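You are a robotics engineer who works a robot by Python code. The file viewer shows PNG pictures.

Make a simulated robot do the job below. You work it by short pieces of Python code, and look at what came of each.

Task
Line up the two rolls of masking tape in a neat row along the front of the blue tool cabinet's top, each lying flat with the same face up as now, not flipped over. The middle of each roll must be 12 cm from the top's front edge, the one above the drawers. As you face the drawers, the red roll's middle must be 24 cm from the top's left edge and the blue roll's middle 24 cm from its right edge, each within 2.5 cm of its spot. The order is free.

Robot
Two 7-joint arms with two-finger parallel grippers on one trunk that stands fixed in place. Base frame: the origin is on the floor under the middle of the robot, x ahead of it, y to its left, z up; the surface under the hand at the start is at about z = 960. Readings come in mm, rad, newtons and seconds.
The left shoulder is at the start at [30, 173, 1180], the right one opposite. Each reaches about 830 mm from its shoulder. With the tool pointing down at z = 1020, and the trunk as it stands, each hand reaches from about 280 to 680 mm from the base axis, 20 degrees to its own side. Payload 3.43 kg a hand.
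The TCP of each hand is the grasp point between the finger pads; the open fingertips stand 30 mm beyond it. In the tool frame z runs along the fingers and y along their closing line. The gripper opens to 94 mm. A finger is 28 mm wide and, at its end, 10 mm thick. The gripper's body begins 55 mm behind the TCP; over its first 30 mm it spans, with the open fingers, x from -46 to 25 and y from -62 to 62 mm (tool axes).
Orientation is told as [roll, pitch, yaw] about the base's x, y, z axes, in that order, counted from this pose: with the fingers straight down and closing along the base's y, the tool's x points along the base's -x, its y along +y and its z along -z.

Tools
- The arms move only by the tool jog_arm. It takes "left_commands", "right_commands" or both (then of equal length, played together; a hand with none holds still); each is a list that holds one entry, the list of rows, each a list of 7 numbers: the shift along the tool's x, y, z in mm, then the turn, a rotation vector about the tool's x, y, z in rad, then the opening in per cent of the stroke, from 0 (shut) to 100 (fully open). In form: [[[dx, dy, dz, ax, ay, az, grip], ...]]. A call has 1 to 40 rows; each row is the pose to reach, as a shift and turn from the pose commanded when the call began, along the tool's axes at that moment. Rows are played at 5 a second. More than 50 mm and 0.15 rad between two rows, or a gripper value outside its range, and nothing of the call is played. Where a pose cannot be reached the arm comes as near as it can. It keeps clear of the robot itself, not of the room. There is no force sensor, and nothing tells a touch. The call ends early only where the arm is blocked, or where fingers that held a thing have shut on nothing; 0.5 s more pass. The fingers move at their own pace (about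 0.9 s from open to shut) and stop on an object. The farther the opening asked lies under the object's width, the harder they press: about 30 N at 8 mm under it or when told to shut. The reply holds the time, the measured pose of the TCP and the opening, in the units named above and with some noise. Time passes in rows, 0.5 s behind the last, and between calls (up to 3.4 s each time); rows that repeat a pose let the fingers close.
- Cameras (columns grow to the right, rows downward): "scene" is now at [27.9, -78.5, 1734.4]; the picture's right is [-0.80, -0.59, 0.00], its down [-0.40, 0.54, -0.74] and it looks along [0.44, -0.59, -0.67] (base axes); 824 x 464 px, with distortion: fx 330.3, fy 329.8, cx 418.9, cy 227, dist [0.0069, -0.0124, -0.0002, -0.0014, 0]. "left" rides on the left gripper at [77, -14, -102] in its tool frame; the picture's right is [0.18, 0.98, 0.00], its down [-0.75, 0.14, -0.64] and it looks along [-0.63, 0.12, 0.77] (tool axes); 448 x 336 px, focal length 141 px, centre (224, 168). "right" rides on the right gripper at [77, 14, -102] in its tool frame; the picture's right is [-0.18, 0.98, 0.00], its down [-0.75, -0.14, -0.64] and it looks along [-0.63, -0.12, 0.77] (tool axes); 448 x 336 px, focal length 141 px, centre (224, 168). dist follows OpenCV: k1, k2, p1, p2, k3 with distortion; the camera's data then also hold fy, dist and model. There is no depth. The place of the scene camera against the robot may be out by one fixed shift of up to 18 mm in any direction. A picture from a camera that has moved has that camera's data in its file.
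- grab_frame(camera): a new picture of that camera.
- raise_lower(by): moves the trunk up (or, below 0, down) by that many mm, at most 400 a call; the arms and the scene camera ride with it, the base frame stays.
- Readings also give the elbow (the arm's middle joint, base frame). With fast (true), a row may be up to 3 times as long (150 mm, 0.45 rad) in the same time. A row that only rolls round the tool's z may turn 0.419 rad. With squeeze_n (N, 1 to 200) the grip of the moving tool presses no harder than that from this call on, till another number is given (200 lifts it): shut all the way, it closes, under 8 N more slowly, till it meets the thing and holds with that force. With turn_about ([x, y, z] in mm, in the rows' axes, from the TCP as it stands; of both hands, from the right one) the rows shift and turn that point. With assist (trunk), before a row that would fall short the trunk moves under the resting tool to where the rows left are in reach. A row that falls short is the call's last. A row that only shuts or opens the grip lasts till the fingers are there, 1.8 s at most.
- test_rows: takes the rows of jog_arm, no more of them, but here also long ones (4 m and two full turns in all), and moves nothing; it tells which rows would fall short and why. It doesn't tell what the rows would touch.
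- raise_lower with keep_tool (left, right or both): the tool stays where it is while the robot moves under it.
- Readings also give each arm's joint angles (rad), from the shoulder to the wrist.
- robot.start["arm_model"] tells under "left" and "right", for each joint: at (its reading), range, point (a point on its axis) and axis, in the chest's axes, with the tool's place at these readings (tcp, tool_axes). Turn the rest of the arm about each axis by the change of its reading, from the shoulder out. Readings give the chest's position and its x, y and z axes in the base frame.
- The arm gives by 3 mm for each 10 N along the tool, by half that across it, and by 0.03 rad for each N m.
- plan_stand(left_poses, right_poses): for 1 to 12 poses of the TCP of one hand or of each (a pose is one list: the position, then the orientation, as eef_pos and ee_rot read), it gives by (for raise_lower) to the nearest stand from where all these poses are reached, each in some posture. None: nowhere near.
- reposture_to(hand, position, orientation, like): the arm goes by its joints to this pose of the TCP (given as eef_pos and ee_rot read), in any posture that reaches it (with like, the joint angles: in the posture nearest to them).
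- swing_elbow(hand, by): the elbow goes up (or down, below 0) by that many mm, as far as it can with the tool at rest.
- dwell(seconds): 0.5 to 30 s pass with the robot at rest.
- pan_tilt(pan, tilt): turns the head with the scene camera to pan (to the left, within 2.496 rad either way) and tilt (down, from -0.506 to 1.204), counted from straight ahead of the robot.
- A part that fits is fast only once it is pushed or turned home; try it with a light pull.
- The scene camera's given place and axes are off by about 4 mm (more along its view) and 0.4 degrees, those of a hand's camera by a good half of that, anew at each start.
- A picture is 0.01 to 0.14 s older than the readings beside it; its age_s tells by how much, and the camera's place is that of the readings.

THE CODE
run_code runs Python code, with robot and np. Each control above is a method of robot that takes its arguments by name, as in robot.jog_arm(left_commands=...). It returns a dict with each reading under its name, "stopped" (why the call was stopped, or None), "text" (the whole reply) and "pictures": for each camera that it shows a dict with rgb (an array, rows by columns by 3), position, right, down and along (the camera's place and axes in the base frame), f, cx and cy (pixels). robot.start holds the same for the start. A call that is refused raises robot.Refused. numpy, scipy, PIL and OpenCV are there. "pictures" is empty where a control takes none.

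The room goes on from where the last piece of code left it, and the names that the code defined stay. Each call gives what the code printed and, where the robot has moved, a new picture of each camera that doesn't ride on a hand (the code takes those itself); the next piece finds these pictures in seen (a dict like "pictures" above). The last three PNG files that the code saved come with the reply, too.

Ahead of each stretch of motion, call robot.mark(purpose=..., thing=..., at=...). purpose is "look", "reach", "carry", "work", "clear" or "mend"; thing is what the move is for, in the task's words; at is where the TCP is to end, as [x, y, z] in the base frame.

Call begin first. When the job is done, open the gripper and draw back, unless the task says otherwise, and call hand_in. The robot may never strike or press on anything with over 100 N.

Request:
begin()

```text
The code runs in /workdir/runs/start0.
t: 0.0
left_eef_pos: [427.7, -43.8, 1181.2]
left_ee_rot: [0.0, 0.0, 0.0]
left_grip_width: 93.8
left_joint angles: [-0.588, 0.6, 0.026, 1.524, -0.318, 1.239, 0.749]
left_elbow: [204.6, 145.4, 1452.6]
right_eef_pos: [327.0, -343.1, 1266.4]
right_ee_rot: [-0.002, 0.0, 0.0]
right_grip_width: 93.9
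right_joint angles: [0.223, -0.094, 0.024, 1.756, -0.344, 1.417, -0.157]
right_elbow: [34.9, -285.4, 1486.3]
trunk travel left (down, up): [-296.0, 114.0]
chest position: [0.9, -0.0, 1179.0]
chest axes: [[1.0, -0.0002, 0.0], [0.0002, 1.0, 0.0], [0.0, 0.0, 1.0]]
head pan, tilt: [-0.935, 0.74]
at 0 s; pictures: scene
```

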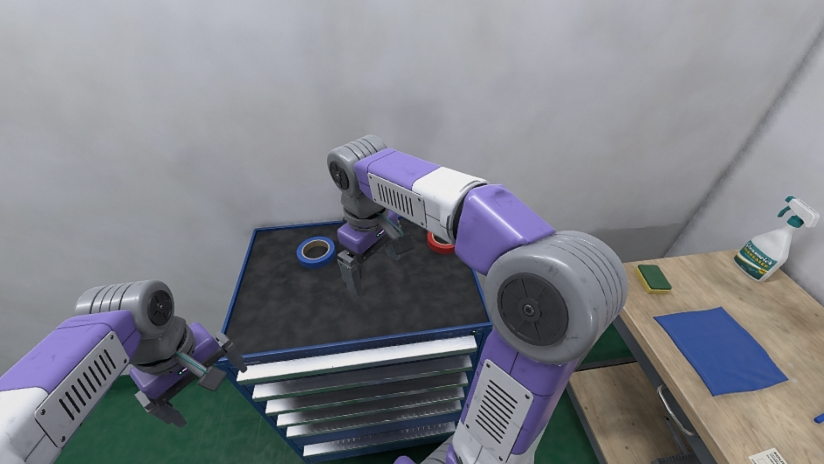

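```python
from PIL import Image
import cv2
print(robot.start.keys())
print(robot.start['arm_model'])
P={}
for c in ['scene','left','right']:
    r=robot.grab_frame(camera=c)
    p=r['pictures'][c]; P[c]=p
    print(c,{k:v for k,v in p.items() if k!='rgb'})
    im=Image.fromarray(p['rgb']); im=im.resize((im.width*2,im.height*2),Image.LANCZOS); im.save(f'{c}0.png')
print(r['text'])
```

```text
dict_keys(['stopped', 'text', 't', 'left_eef_pos', 'left_ee_rot', 'left_grip_width', 'left_joint angles', 'left_elbow', 'right_eef_pos', 'right_ee_rot', 'right_grip_width', 'right_joint angles', 'right_elbow', 'trunk travel left (down, up)', 'chest position', 'chest axes', 'head pan, tilt', 'pictures', 'arm_model'])
{'left': {'at': [-0.58835, 0.60074, 0.02601, 1.52367, -0.31713, 1.24006, 0.7484], 'range': [[-2.25147, 2.25147], [-1.46608, 2.05949], [-2.56563, 2.56563], [0.03491, 2.56563], [-2.86234, 2.86234], [-2.00713, 2.00713], [-3.00197, 3.00197]], 'point': [[30.0, 119.2, -148.5], [30.0, 173.4, 0.0], [75.5, 172.3, 85.4], [205.4, 146.8, 271.5], [287.0, 86.1, 272.5], [427.2, -44.1, 206.8], [427.2, -44.1, 136.8]], 'axis': [[0.0, 0.3429, 0.9394], [0.555, 0.7814, -0.2853], [-0.4702, 0.0118, -0.8825], [0.5726, 0.765, -0.2949], [-0.693, 0.6438, 0.3245], [0.6806, 0.7326, 0.0001], [-0.0003, 0.0002, 1.0]], 'slides': [False, False, False, False, False, False, False], 'tcp': [427.3, -44.2, 1.8], 'tool_axes': [[-1.0, 0.0002, -0.0003], [0.0002, 1.0, -0.0001], [0.0003, -0.0002, -1.0]]}, 'right': {'at': [0.22358, -0.09442, 0.02443, 1.7558, -0.34453, 1.41756, -0.15656], 'range': [[-2.25147, 2.25147], [-1.46608, 2.05949], [-2.56563, 2.56563], [0.03491, 2.56563], [-2.86234, 2.86234], [-2.00713, 2.00713], [-3.00197, 3.00197]], 'point': [[30.0, -119.2, -148.5], [30.0, -173.4, 0.0], [21.1, -204.6, 91.2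], [35.0, -284.9, 304.6], [131.1, -312.2, 323.0], [328.7, -343.5, 292.2], [328.7, -343.5, 222.2]], 'axis': [[0.0, 0.3429, -0.9394], [0.2217, 0.916, 0.3344], [-0.0919, -0.3217, 0.9424], [0.198, 0.9216, 0.334], [0.9762, -0.1544, -0.1526], [0.1562, 0.9877, 0.0001], [0.0, 0.0001, -1.0]], 'slides': [False, False, False, False, False, False, False], 'tcp': [328.7, -343.4, 87.2], 'tool_axes': [[-1.0, 0.0002, 0.0], [0.0002, 1.0, 0.0001], [0.0, 0.0001, -1.0]]}}
scene {'position': array([  27.9,  -78.5, 1734.4]), 'right': array([-0.8049, -0.5934,  0.    ]), 'down': array([-0.4002,  0.5428, -0.7384]), 'along': array([ 0.4382, -0.5943, -0.6744]), 'f': 330.3, 'cx': 418.9, 'cy': 227.0, 'fy': 329.8, 'dist': array([ 0.0069, -0.0124, -0.0002, -0.0014,  0.    ]), 'model': 'radial', 'age_s': 0.05}
left {'position': array([ 349.8,  -58.7, 1283.3]), 'right': array([-0.1849,  0.9828,  0.0012]), 'down': array([0.7532, 0.1409, 0.6425]), 'along': array([ 0.6313,  0.1196, -0.7663]), 'f': 141.3, 'cx': 224.0, 'cy': 168.0, 'age_s': 0.037}
right {'position': array([ 251.5, -328.5, 1369.4]), 'right': array([ 1.848e-01,  9.827e-01, -6.000e-04]), 'down': array([ 0.7543, -0.1415,  0.6411]), 'along': array([ 0.63  , -0.1189, -0.7674]), 'f': 141.3, 'cx': 224.0, 'cy': 168.0, 'age_s': 0.034}
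taken
at 0 s; pictures: scene0.png, left0.png, right0.png
```

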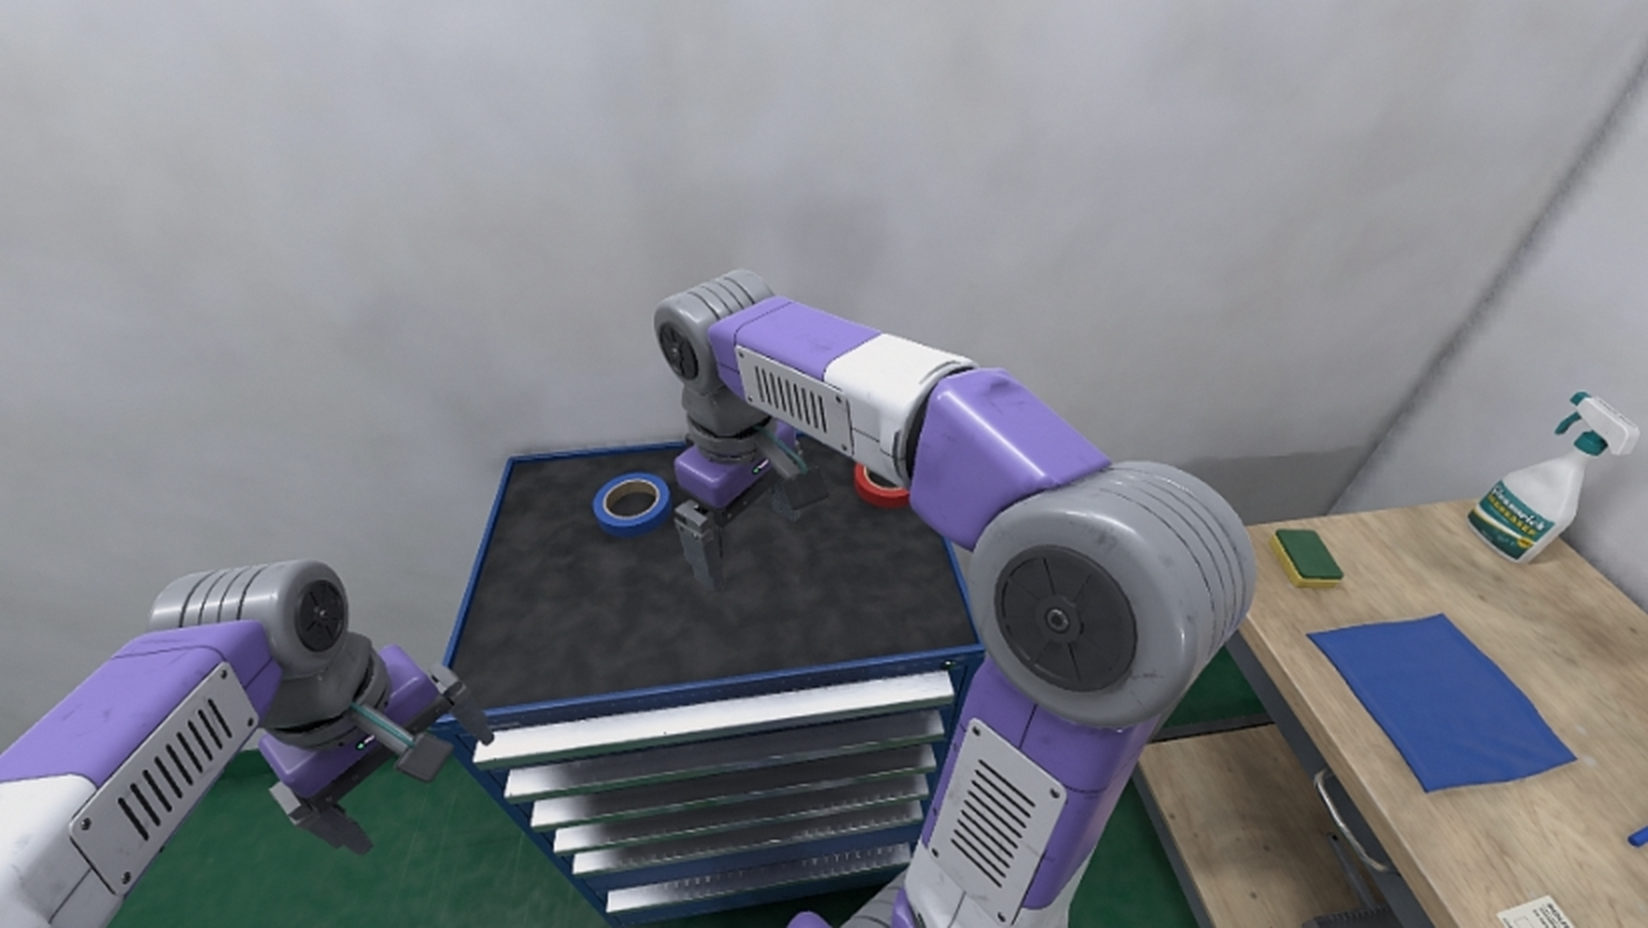

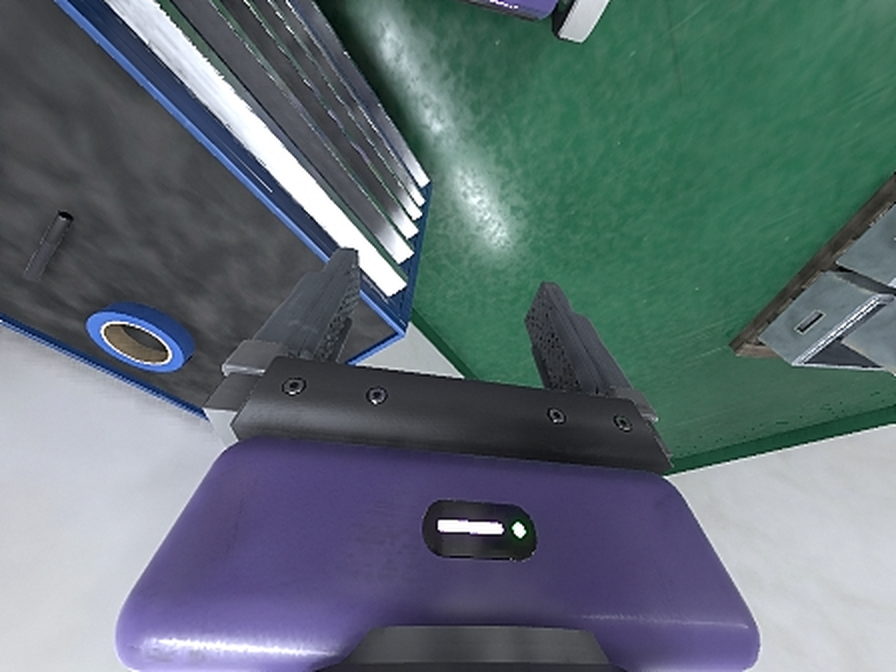

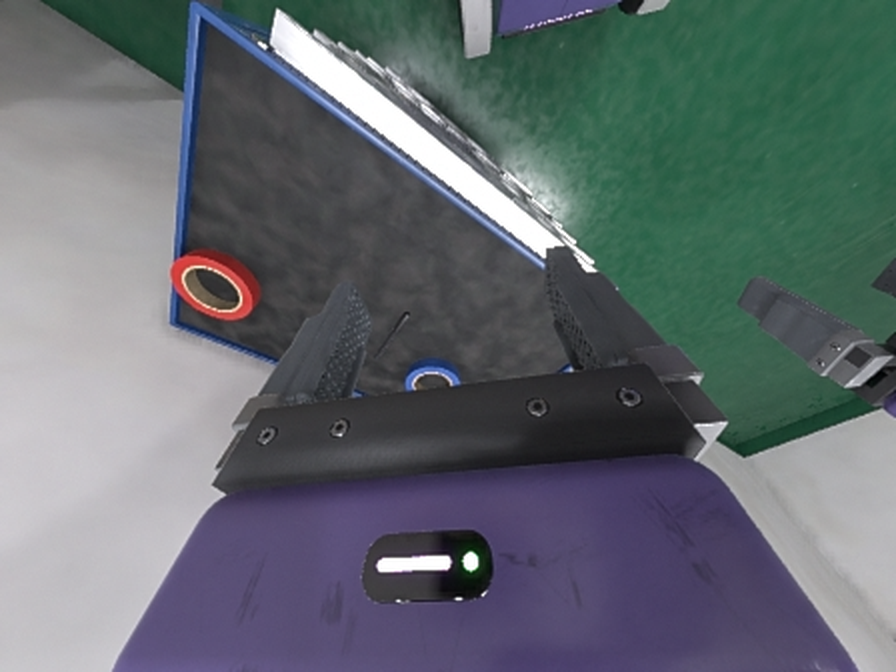

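```python
def crop(p,box,s,name,grid=10):
    x0,y0,x1,y1=box
    im=p['rgb'][y0:y1,x0:x1]
    im=cv2.resize(im,None,fx=s,fy=s,interpolation=cv2.INTER_CUBIC).copy()
    for x in range((x0//grid+1)*grid,x1,grid):
        X=int((x-x0+0.5)*s); cv2.line(im,(X,0),(X,8),(255,255,0),1); cv2.putText(im,str(x),(X-12,20),0,0.35,(255,255,0),1)
    for y in range((y0//grid+1)*grid,y1,grid):
        Y=int((y-y0+0.5)*s); cv2.line(im,(0,Y),(8,Y),(255,255,0),1); cv2.putText(im,str(y),(10,Y+4),0,0.35,(255,255,0),1)
    Image.fromarray(im).save(name)
def ray(p,u,v):
    fy=p.get('fy',p['f'])
    if 'dist' in p:
        K=np.array([[p['f'],0,p['cx']],[0,fy,p['cy']],[0,0,1]])
        x,y=cv2.undistortPoints(np.array([[[u,v]]],float),K,np.array(p['dist']))[0,0]
    else: x,y=(u-p['cx'])/p['f'],(v-p['cy'])/fy
    d=x*p['right']+y*p['down']+p['along']; return d/np.linalg.norm(d)
def onz(p,u,v,z):
    d=ray(p,u,v); return p['position']+d*(z-p['position'][2])/d[2]
def proj(p,X):
    X=np.atleast_2d(X).astype(float)-p['position']
    c=np.stack([X@p['right'],X@p['down'],X@p['along']],1)
    fy=p.get('fy',p['f'])
    K=np.array([[p['f'],0,p['cx']],[0,fy,p['cy']],[0,0,1]])
    return cv2.projectPoints(c,np.zeros(3),np.zeros(3),K,np.array(p.get('dist',np.zeros(5)),float))[0][:,0]
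def tri(obs):
    A=np.zeros((3,3));b=np.zeros(3)
    for p,u,v in obs:
        d=ray(p,u,v);M=np.eye(3)-np.outer(d,d);A+=M;b+=M@p['position']
    X=np.linalg.solve(A,b)
    return X,[np.round(proj(p,X)[0]-[u,v],1) for p,u,v in obs]
crop(P['scene'],(200,200,520,400),5,'a.png',20)
crop(P['right'],(70,0,310,210),5,'b.png',20)
crop(P['left'],(0,0,240,220),5,'c.png',20)
```

```text
at 0 s; pictures: a.png, b.png, c.png
```

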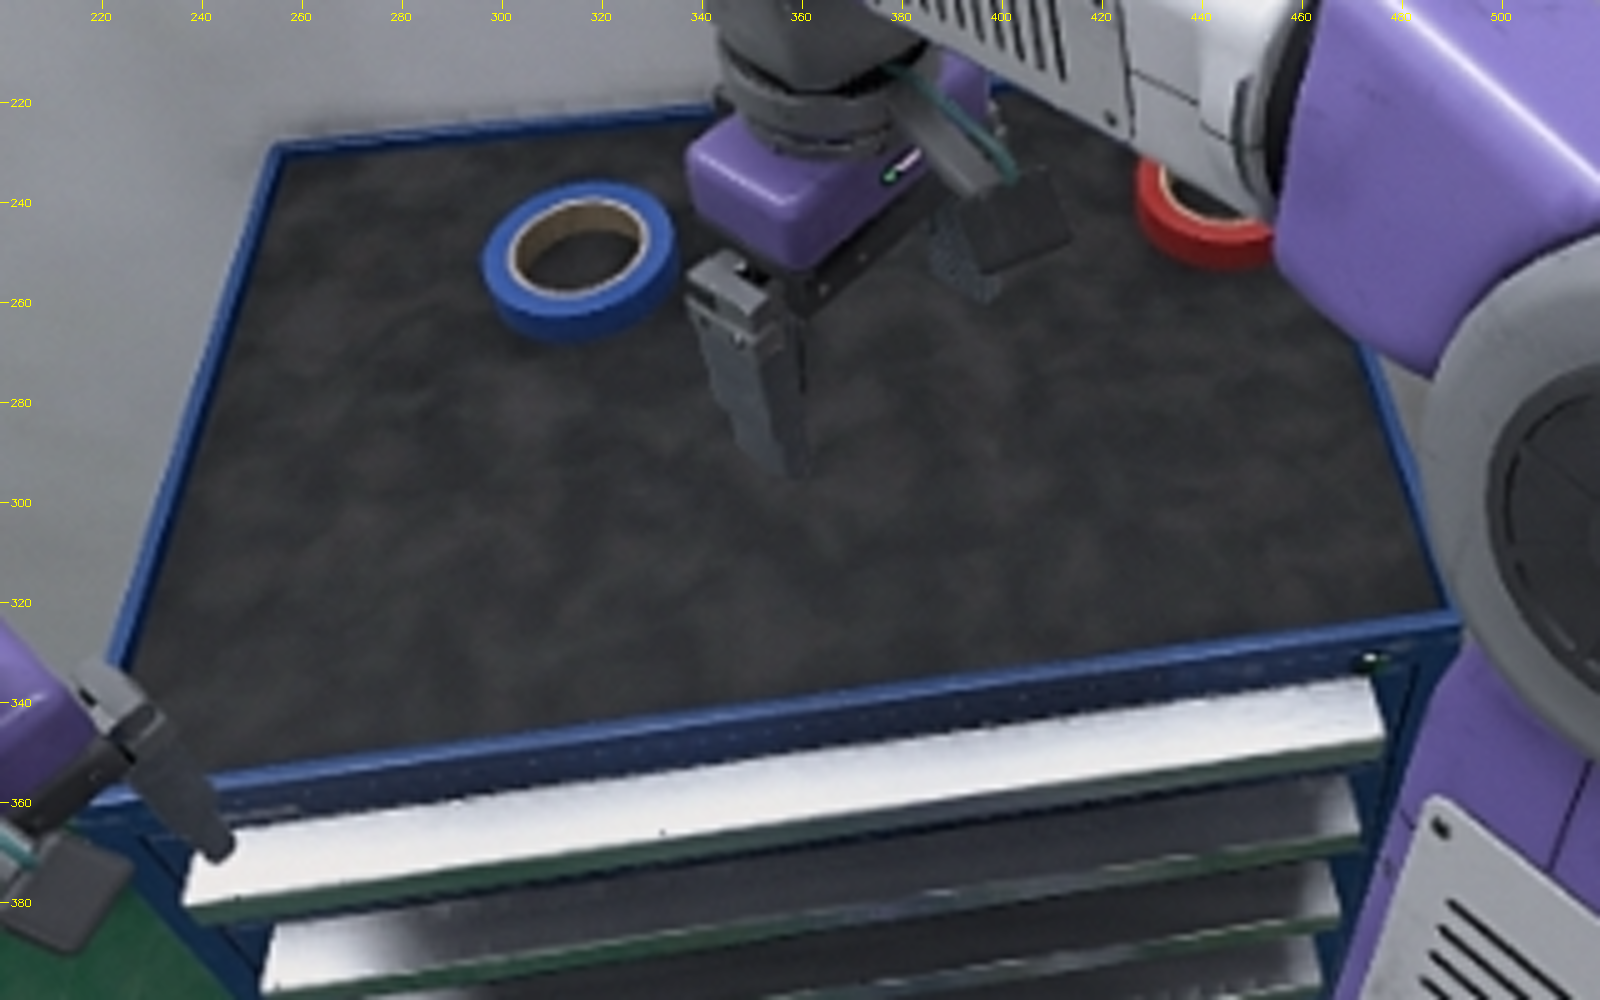

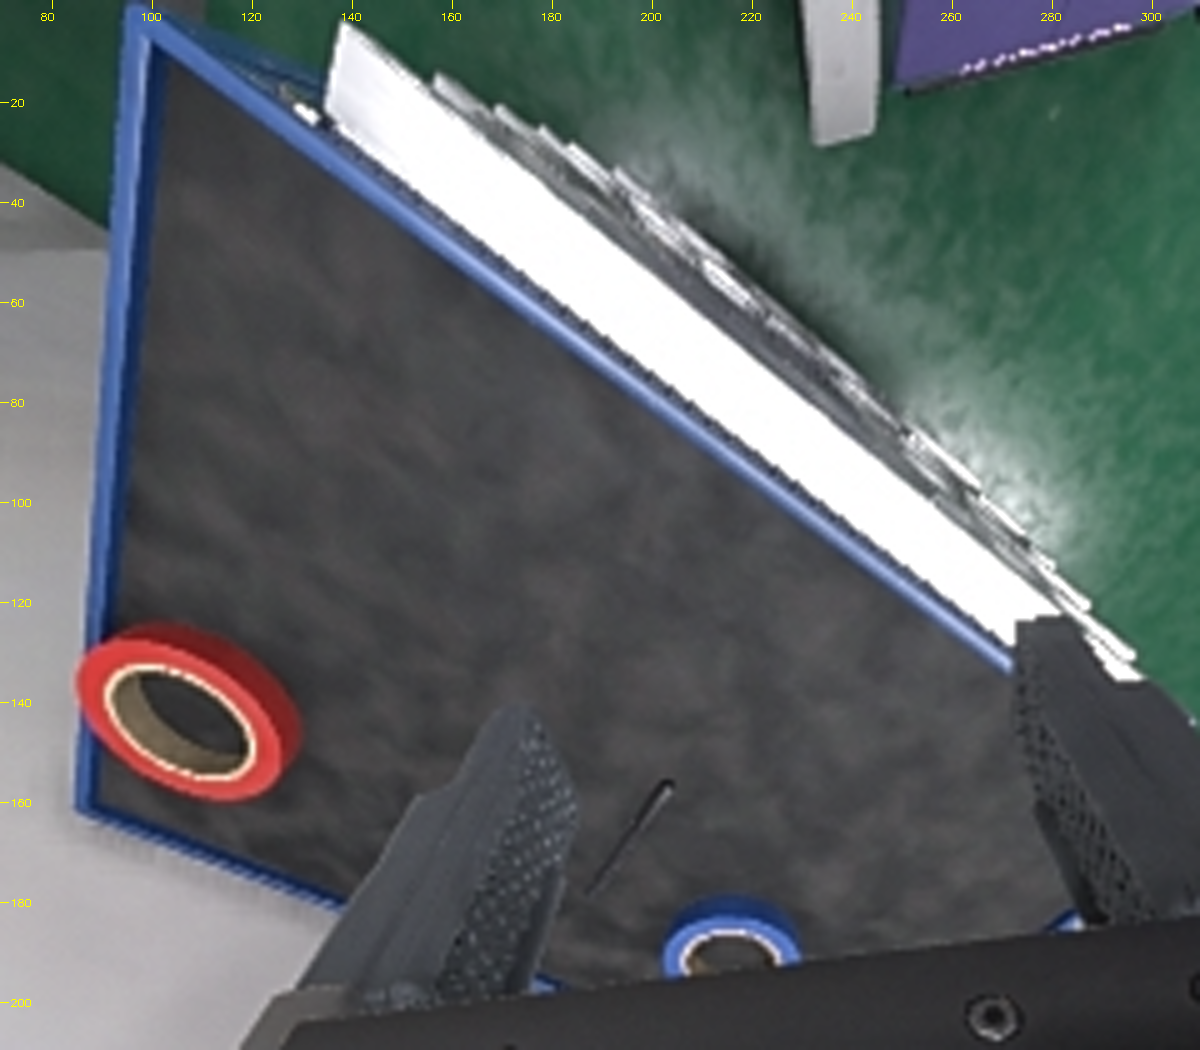

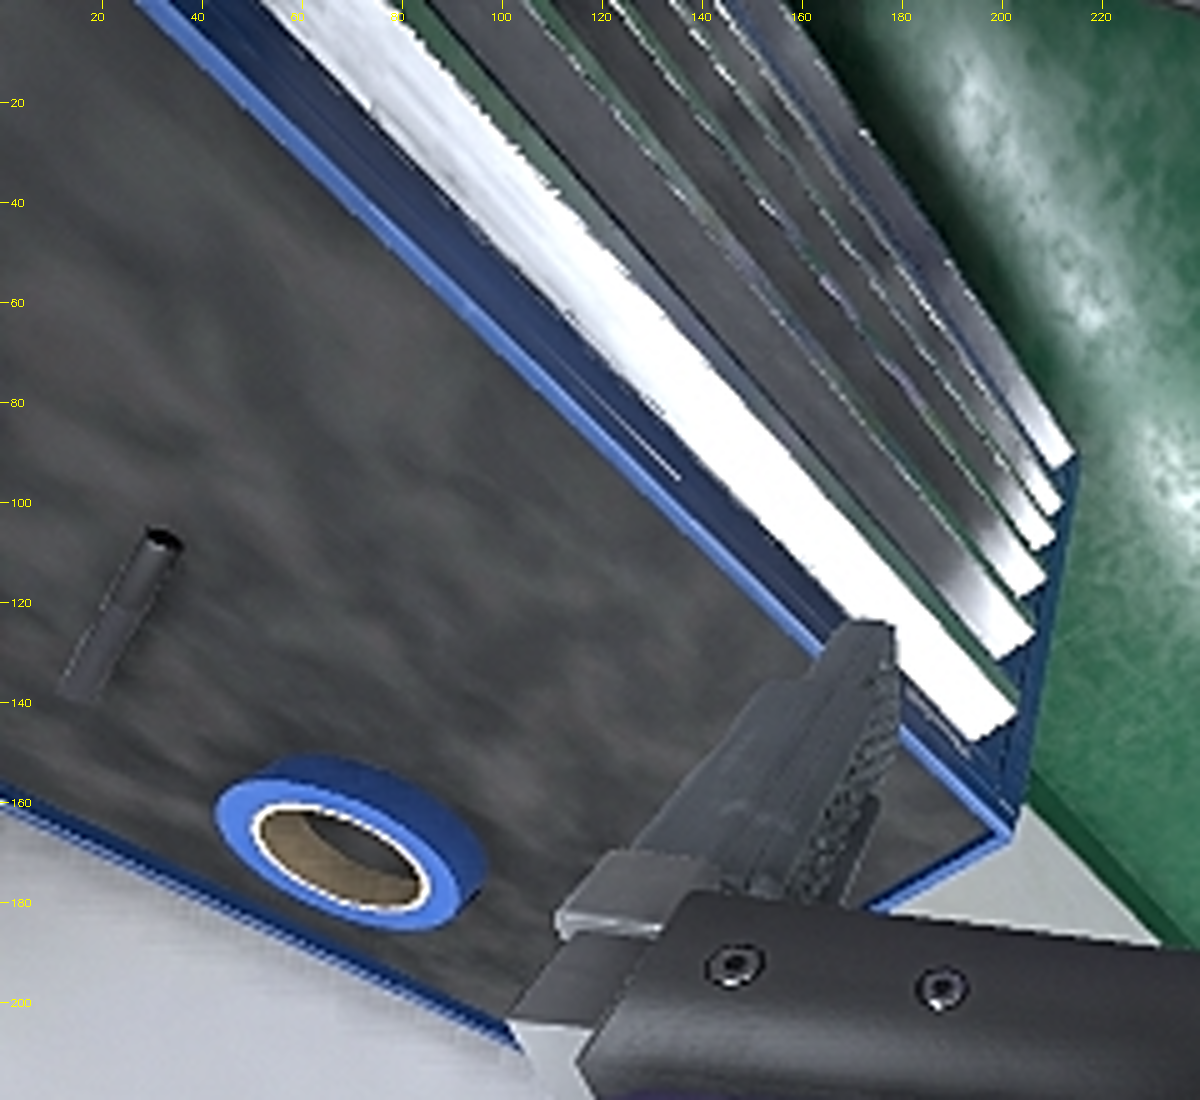

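```python
S,L,R=P['scene'],P['left'],P['right']
print('FR',tri([(S,491.9,323.9),(R,95.1,0.1)]))
print('FL',tri([(S,214.5,361.5),(L,202.5,167.1)]))
print('blue',tri([(S,315.2,248.8),(L,68,170.8),(R,215.8,191.5)]))
print('blue',tri([(L,68,170.8),(R,215.8,191.5)]))
print('pen',tri([(L,32,107.5),(R,202.5,157)]),tri([(L,15,137.5),(R,188,177.5)]))
for z in (950,960,970,980):
    print(z)
    for n,a in dict(BLs=(S,253.9,228.5),FRs=(S,491.9,323.9),FLs=(S,214.5,361.5),FRr=(R,95.1,0.1),BRr=(R,84.5,161.9),FLl=(L,202.5,167.1)).items():
        print('  ',n,onz(*a,z).round(0))
```

```text
FR (array([ 145.42047939, -537.89007227, 1001.78342805]), [array([-1.2,  1.6]), array([-3.6, -0.4])])
FL (array([892.92186079, -85.36674613, 642.82521664]), [array([-0.4,  0.1]), array([-0.2, -0.2])])
blue (array([ 705.80329948, -456.40927464,  976.01546028]), [array([0.8, 4.9]), array([-0.5,  2.2]), array([-1.5,  1.9])])
blue (array([ 692.07557241, -446.43808947,  978.97967566]), [array([ 0. , -0.1]), array([0. , 0.1])])
pen (array([ 525.40298696, -458.37846373,  956.81644893]), [array([-0. ,  0.1]), array([ 0. , -0.1])]) (array([ 612.14755072, -543.37532699,  959.95922976]), [array([ 0.2, -0.7]), array([0. , 0.5])])
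950
   BLs [ 997. -421.  950.]
   FRs [ 153. -577.  950.]
   FLs [649. -84. 950.]
   FRr [ 132. -561.  950.]
   BRr [ 471. -900.  950.]
   FLl [633. -72. 950.]
960
   BLs [ 984. -417.  960.]
   FRs [ 152. -570.  960.]
   FLs [641. -84. 960.]
   FRr [ 135. -555.  960.]
   BRr [ 465. -887.  960.]
   FLl [624. -72. 960.]
970
   BLs [ 972. -413.  970.]
   FRs [ 150. -564.  970.]
   FLs [633. -84. 970.]
   FRr [ 138. -550.  970.]
   BRr [ 460. -873.  970.]
   FLl [616. -71. 970.]
980
   BLs [ 960. -408.  980.]
   FRs [ 149. -558.  980.]
   FLs [625. -84. 980.]
   FRr [ 141. -544.  980.]
   BRr [ 455. -859.  980.]
   FLl [607. -71. 980.]
at 0 s; pictures: none, as the robot has not moved
```

```python
def avg_frame(cam,n=6):
    ps=[robot.grab_frame(camera=cam)['pictures'][cam] for i in range(n)]
    p=dict(ps[0]); p['rgb']=np.mean([q['rgb'].astype(float) for q in ps],0).round().astype(np.uint8)
    for k in ['position','right','down','along']: p[k]=np.mean([q[k] for q in ps],0)
    return p,ps
for c in P:
    p,ps=avg_frame(c); print(c,np.std([q['position'] for q in ps],0),p['position'],np.std([q['along'] for q in ps],0))
    P[c]=p
S,L,R=P['scene'],P['left'],P['right']
def ortho(p,c,z,half,s,ax=((1,0),(0,1))):
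    n=int(2*half*s); g=(np.arange(n)+0.5)/s-half
    U,V=np.meshgrid(g,-g)
    a,b=np.array(ax[0],float),np.array(ax[1],float)
    X=np.stack([c[0]+U*a[0]+V*b[0],c[1]+U*a[1]+V*b[1],np.full_like(U,z)],-1).reshape(-1,3)
    uv=proj(p,X).reshape(n,n,2).astype(np.float32)
    return cv2.remap(p['rgb'],uv[...,0],uv[...,1],cv2.INTER_CUBIC)
crop(R,(78,115,138,168),16,'a.png',5)
crop(L,(38,143,102,192),16,'b.png',5)
crop(S,(290,228,345,274),16,'c.png',5)
```

```text
scene [3.55271368e-15 0.00000000e+00 2.27373675e-13] [  27.9  -78.5 1734.4] [0. 0. 0.]
left [0.00000000e+00 7.10542736e-15 0.00000000e+00] [ 349.8  -58.7 1283.3] [0.00000000e+00 0.00000000e+00 1.11022302e-16]
right [0.00000000e+00 0.00000000e+00 2.27373675e-13] [ 251.5 -328.5 1369.4] [0. 0. 0.]
at 0 s; pictures: a.png, b.png, c.png
```

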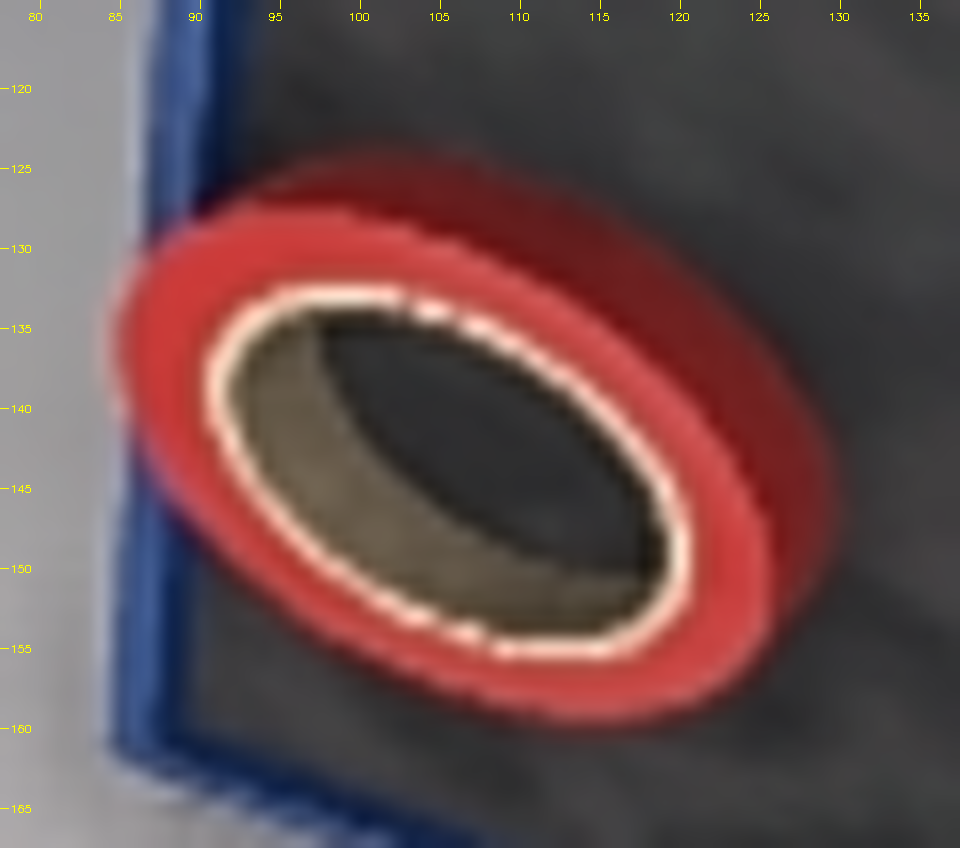

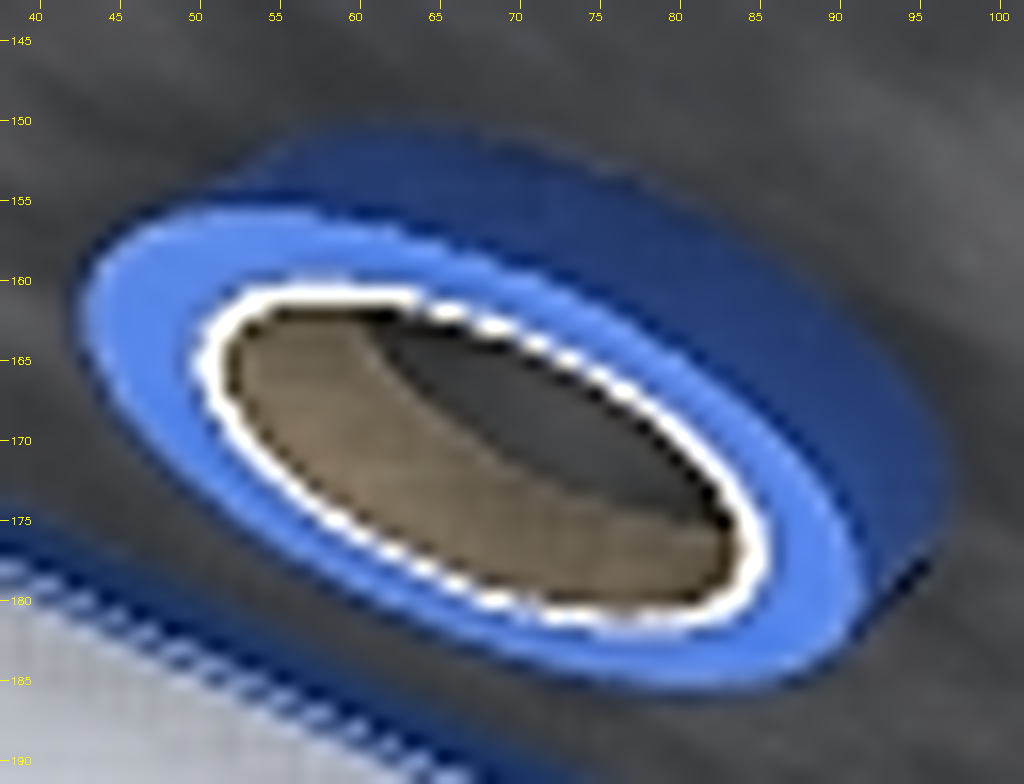

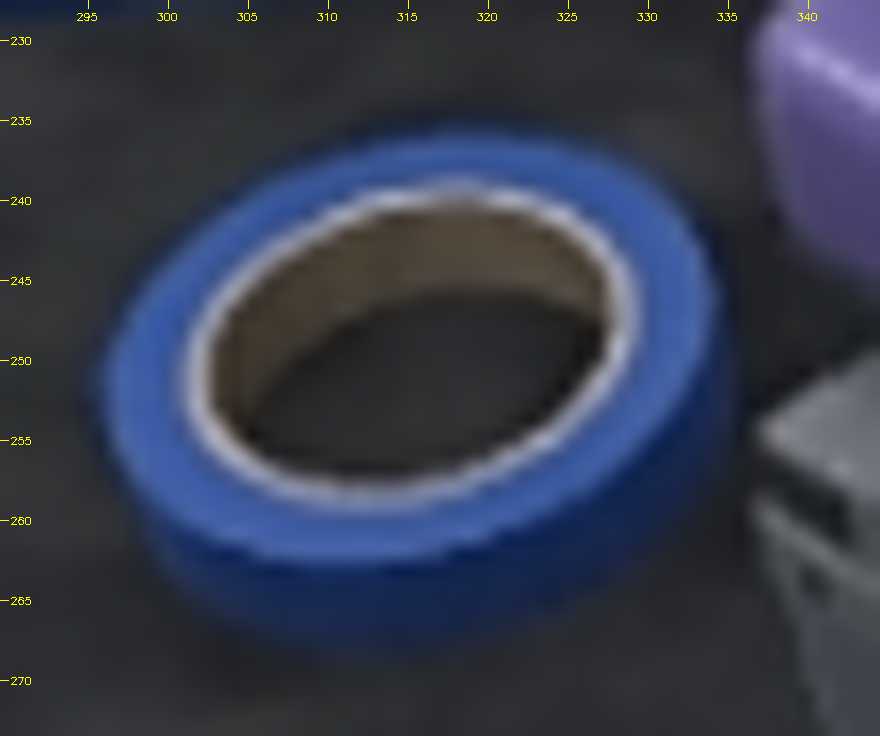

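```python
from scipy.optimize import least_squares
from scipy.spatial.transform import Rotation as Rot
from scipy.ndimage import map_coordinates
def samp(p,uv):
    return np.stack([map_coordinates(p['rgb'][...,k].astype(float),[uv[:,1],uv[:,0]],order=3,mode='nearest') for k in range(3)],1)
def core_pts(p,c,z,r0=30,r1=52,thr=130,n=72):
    out=[]
    rs=np.arange(r0,r1,0.2)
    A=np.linspace(0,2*np.pi,n,endpoint=False)
    X=np.array([[c[0]+r*np.cos(a),c[1]+r*np.sin(a),z] for a in A for r in rs])
    UV=proj(p,X); COL=samp(p,UV).reshape(n,len(rs),3); UV=UV.reshape(n,len(rs),2)
    H,W=p['rgb'].shape[:2]
    for uv,col in zip(UV,COL):
        v=np.minimum(col[:,0],col[:,1]); i=v.argmax()
        if v[i]>thr and 2<i<len(rs)-3 and 1<uv[i,0]<W-2 and 1<uv[i,1]<H-2: out.append(uv[i])
    return np.array(out)
def fitc(p,pts,z):
    X=np.array([onz(p,u,v,z) for u,v in pts])[:,:2]
    f=lambda q: np.hypot(*(X-q[:2]).T)-q[2]
    s=least_squares(f,[*X.mean(0),40],loss='soft_l1'); return s.x.round(1),np.std(s.fun).round(2),len(pts)
obs={}
for n,p,uv in [('bS',S,(315.2,248.8)),('bL',L,(68,170.8)),('bR',R,(215.8,191.5)),('rR',R,(105.5,144)),('rS',S,(445,235))]:
    c=onz(p,*uv,980)
    for it in range(2):
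        pts=core_pts(p,c,980,thr=115); c=fitc(p,pts,980)[0]
    obs[n]=pts
    print(n,[fitc(p,pts,z) for z in (970,980,990)])
a=np.array([-0.71,-0.704]);a/=np.linalg.norm(a);b=np.array([-a[1],a[0]])
ims=[ortho(p,(540,-480),965,420,1.2,(a,b)) for p in (S,L,R)]
for im,n in zip(ims,'abc'): Image.fromarray(im).save(n+'.png')
```

```text
bS [(array([ 729.5, -472.2,   41.6]), np.float64(0.38), 70), (array([ 720.3, -467.1,   41. ]), np.float64(0.37), 70), (array([ 711.2, -461.9,   40.5]), np.float64(0.37), 70)]
bL [(array([ 706.6, -459.3,   40.8]), np.float64(0.51), 72), (array([ 695.2, -446.5,   39.5]), np.float64(0.49), 72), (array([ 683.8, -433.7,   38.2]), np.float64(0.48), 72)]
bR [(array([ 707.3, -450.5,   41.1]), np.float64(0.53), 40), (array([ 695.9, -447.5,   40.1]), np.float64(0.52), 40), (array([ 684.5, -444.4,   39.1]), np.float64(0.5), 40)]
rR [(array([ 412.3, -747.8,   41.1]), np.float64(0.45), 72), (array([ 408.3, -737.3,   40.1]), np.float64(0.44), 72), (array([ 404.2, -726.8,   39.1]), np.float64(0.43), 72)]
rS [(array([ 431.1, -769.4,   41.6]), np.float64(3.18), 31), (array([ 425.9, -760.3,   41. ]), np.float64(3.14), 31), (array([ 420.6, -751.3,   40.5]), np.float64(3.1), 31)]
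at 0 s; pictures: a.png, b.png, c.png
```

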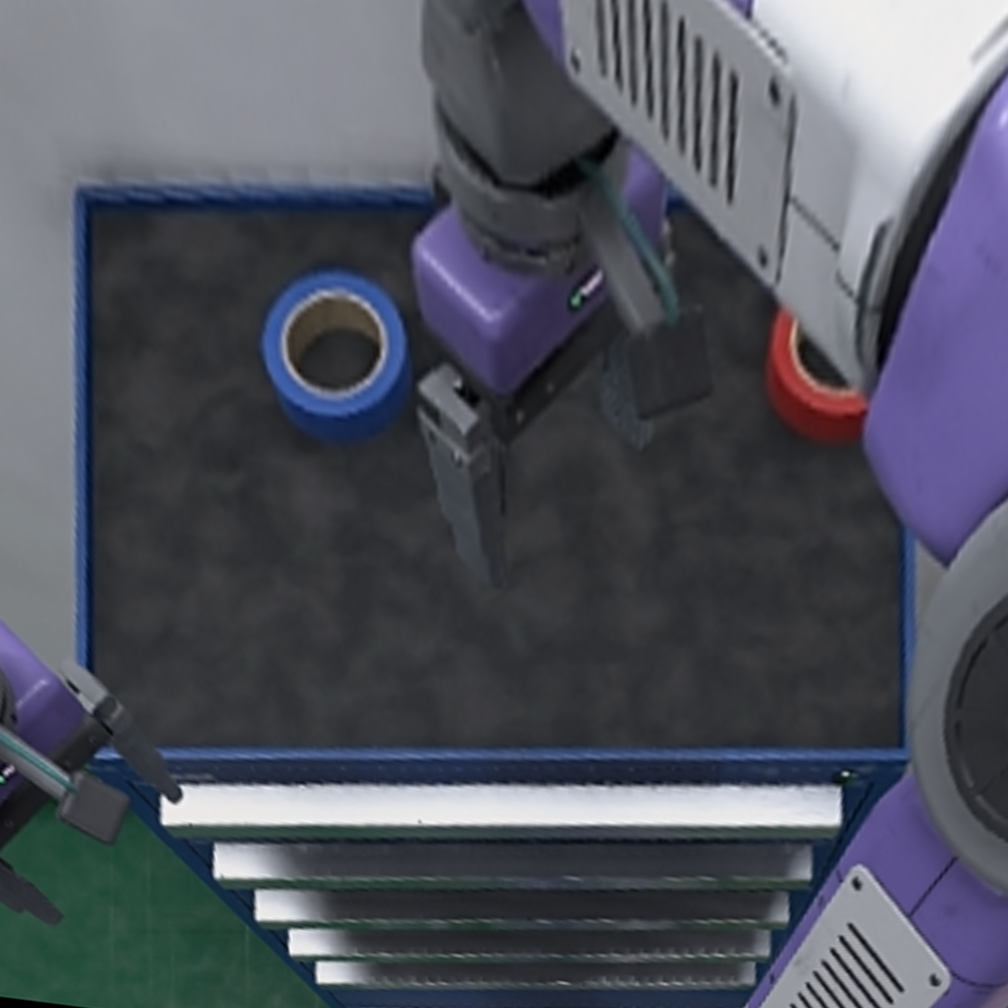

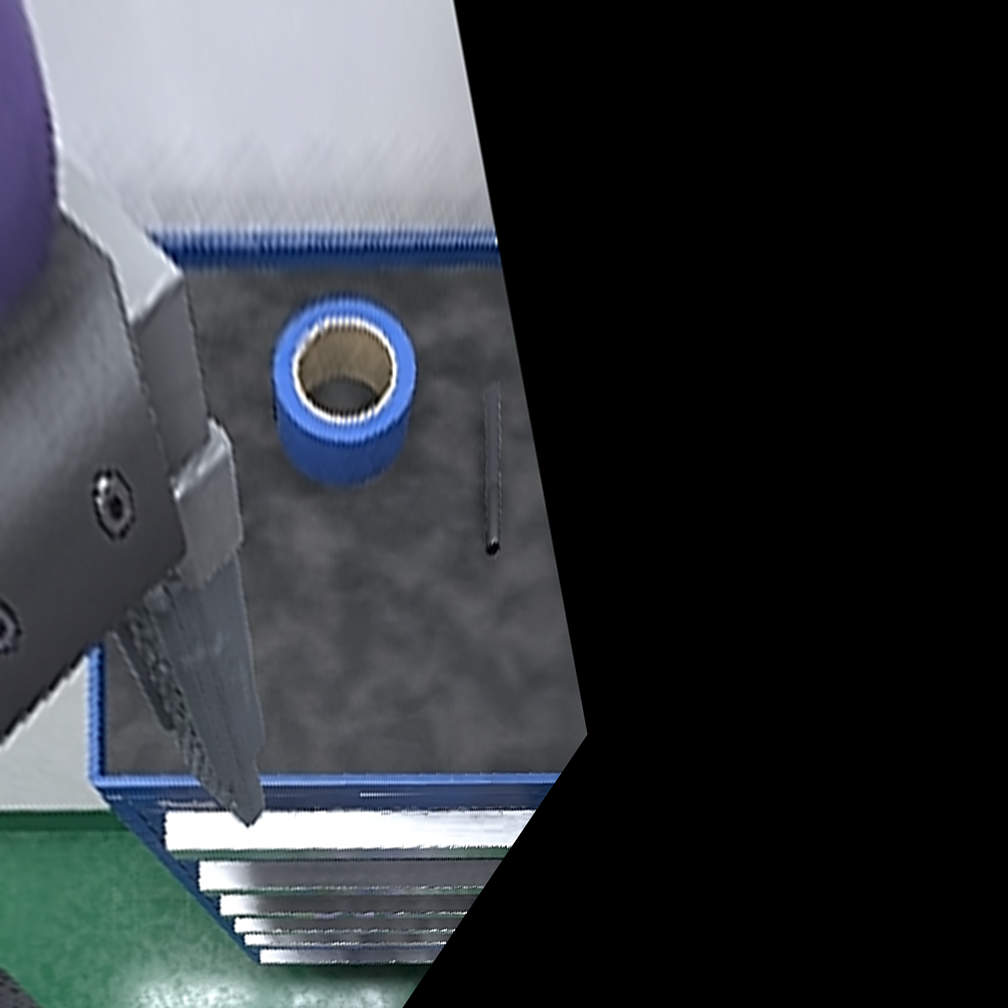

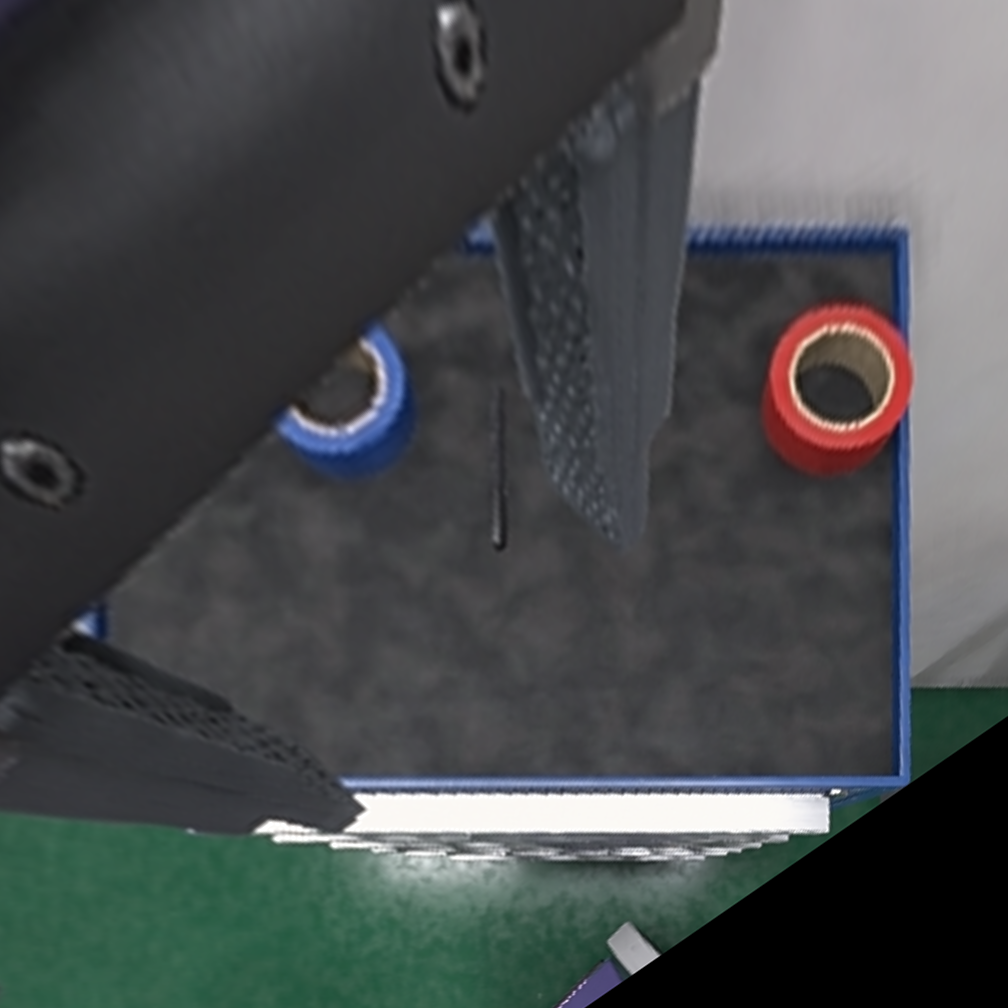

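```python
from scipy.spatial.transform import Slerp
from scipy.interpolate import PchipInterpolator
R0=np.diag([-1.,1,-1])
def Rrpy(rpy): return Rot.from_euler('xyz',rpy).as_matrix()@R0
def ori(yaw,tilt): return Rrpy([0,-np.radians(tilt),np.radians(yaw)])
O=np.array([540.,-480])
def cab(A,B): return O+A*a+B*b
TR=cab(-346.7+240,-115); TB=cab(338.3-240,-115); print(TR,TB)
CB=np.array([695.5,-447]); CR=np.array([408.3,-737.3])
def gpose(C,yaw,tilt,z,rad=46,back=10):
    y=np.radians(yaw);h=np.array([np.cos(y),np.sin(y)]);l=np.array([-h[1],h[0]])
    return np.array([*(np.array(C[:2])+rad*l-back*h),z]),ori(yaw,tilt)
cmd=dict(p=np.array(robot.start['right_eef_pos'],float),R=Rrpy([0,0,0]),g=100.)
def torows(poses,c=None):
    c=c or cmd
    return [[*map(float,c['R'].T@(p-c['p'])),*map(float,Rot.from_matrix(c['R'].T@Rm).as_rotvec()),float(g)] for p,Rm,g in poses]
am=robot.start['arm_model']['right']
pt=np.array(am['point']);axs=np.array(am['axis'])
for q in (0.035,0.3,0.5,0.7,0.9):
    w=pt[3]+Rot.from_rotvec(axs[3]*(q-am['at'][3])).apply(pt[5]-pt[3]); print(q,np.linalg.norm(w-pt[1]))
SH=np.array([30.9,-173.4,1179])
for tilt in (25,30,35):
    seq=[]
    for C,yaw in ((CB,0),(TB,-20),(CR,-33),(TR,-15)):
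        p,Rm=gpose(C,yaw,tilt,993)
        print(tilt,p.round(),np.linalg.norm(p-205*Rm[:,2]-SH).round())
        seq+=[(p-70*Rm[:,2],Rm,60),(p,Rm,60),(p+[0,0,60],Rm,60)]
    print(robot.test_rows(right_commands=[torows(seq)])['text'])
```

```text
[ 534.79626102 -323.21093437] [ 389.22558851 -467.55143218]
0.035 621.2340414562314
0.3 623.7526270392837
0.5 618.418754237972
0.7 606.9152232775726
0.9 589.357571559202
25 [ 686. -401.  993.] 612.0
25 [ 396. -421.  993.] 357.0
25 [ 425. -693.  993.] 572.0
25 [ 537. -276.  993.] 430.0
every row is in reach
30 [ 686. -401.  993.] 597.0
30 [ 396. -421.  993.] 342.0
30 [ 425. -693.  993.] 557.0
30 [ 537. -276.  993.] 414.0
every row is in reach
35 [ 686. -401.  993.] 584.0
35 [ 396. -421.  993.] 328.0
35 [ 425. -693.  993.] 544.0
35 [ 537. -276.  993.] 400.0
every row is in reach
at 0 s; pictures: scene
```

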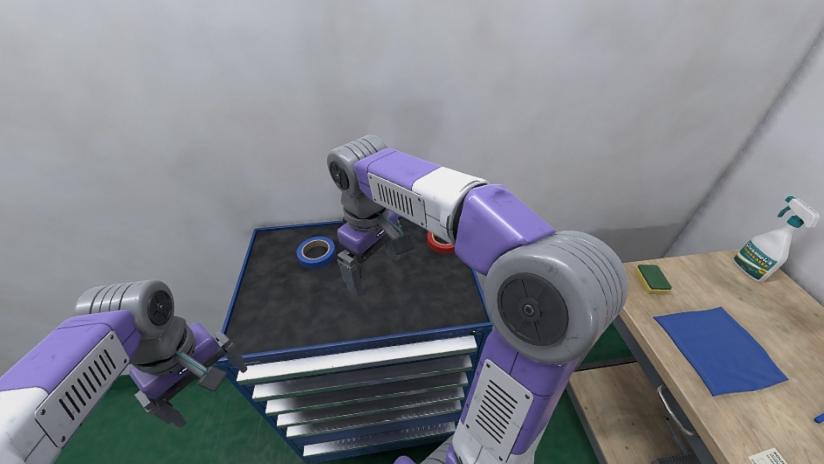

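```python
def path(wps,vmax=42,wmax=0.12,nmin=3):
    # smooth path through waypoints (p,R,g) from the commanded pose, eased at both ends
    W=[(cmd['p'],cmd['R'],cmd['g'])]+list(wps)
    ps=np.array([w[0] for w in W]); Rs=Rot.from_matrix([w[1] for w in W]); gs=[w[2] for w in W]
    d=[max(np.linalg.norm(ps[i+1]-ps[i])/vmax,(Rs[i].inv()*Rs[i+1]).magnitude()/wmax,1e-3) for i in range(len(W)-1)]
    s=np.r_[0,np.cumsum(d)]
    n=max(nmin,int(np.ceil(s[-1]+2)))
    v=np.minimum(1,np.minimum(np.arange(n)+0.7,np.arange(n)[::-1]+0.5)/2.2)
    t=np.minimum(np.cumsum(v)/v.sum()*s[-1],s[-1])
    f=PchipInterpolator(s,ps); sl=Slerp(s,Rs)
    return [(f(x),sl(x).as_matrix(),float(np.interp(x,s,gs))) for x in t]
def chk(poses):
    Q=[(cmd['p'],cmd['R'],0)]+poses
    return len(poses),max(np.linalg.norm(Q[i+1][0]-Q[i][0]) for i in range(len(poses))),max(Rot.from_matrix(Q[i][1].T@Q[i+1][1]).magnitude() for i in range(len(poses)))
def play(poses,**kw):
    print('rows,step,turn',chk(poses))
    r=robot.jog_arm(right_commands=[torows(poses)],**kw)
    cmd.update(p=np.array(poses[-1][0]),R=poses[-1][1],g=poses[-1][2])
    print('stopped',r['stopped'],'| aim',cmd['p'].round(1)); print(r['text'])
    return r
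p,Rm=gpose(CB,0,30,993)
pre=p-80*Rm[:,2]
robot.mark(purpose='reach',thing='blue roll of masking tape',at=[float(x) for x in p])
r=play(path([(pre,Rm,60)]))
R1,_=avg_frame('right',3)
print({k:v for k,v in R1.items() if k!='rgb'})
crop(R1,(0,0,448,336),3,'a.png',20)
```

```text
rows,step,turn (12, np.float64(38.269936600006794), 0.05235987755982992)
stopped None | aim [ 645.5 -401.  1062.3]
t: 2.9
left_eef_pos: [427.7, -43.7, 1181.2]
left_ee_rot: [0.0, 0.0, 0.0]
left_grip_width: 93.8
left_joint angles: [-0.588, 0.6, 0.026, 1.524, -0.318, 1.239, 0.749]
left_elbow: [204.6, 145.4, 1452.6]
right_eef_pos: [646.8, -401.8, 1062.1]
right_ee_rot: [0.003, -0.522, 0.001]
right_grip_width: 57.1
right_joint angles: [0.386, 0.806, 0.045, 1.093, -0.218, 0.644, -0.325]
right_elbow: [266.6, -331.2, 1332.7]
right joints allow a turn about the tool's z of: [3.84, -3.142]
trunk travel left (down, up): [-296.0, 114.0]
chest position: [1.0, -0.0, 1179.0]
chest axes: [[1.0, 0.0, 0.0], [0.0, 1.0, 0.0], [0.0, 0.0, 1.0]]
head pan, tilt: [-0.935, 0.74]
{'position': array([ 530.4, -387.5, 1114.7]), 'right': array([0.1563, 0.9832, 0.094 ]), 'down': array([ 0.3335, -0.1421,  0.932 ]), 'along': array([ 0.9297, -0.1143, -0.3502]), 'f': 141.3, 'cx': 224.0, 'cy': 168.0, 'age_s': 0.027}
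at 3 s; pictures: scene, a.png
```

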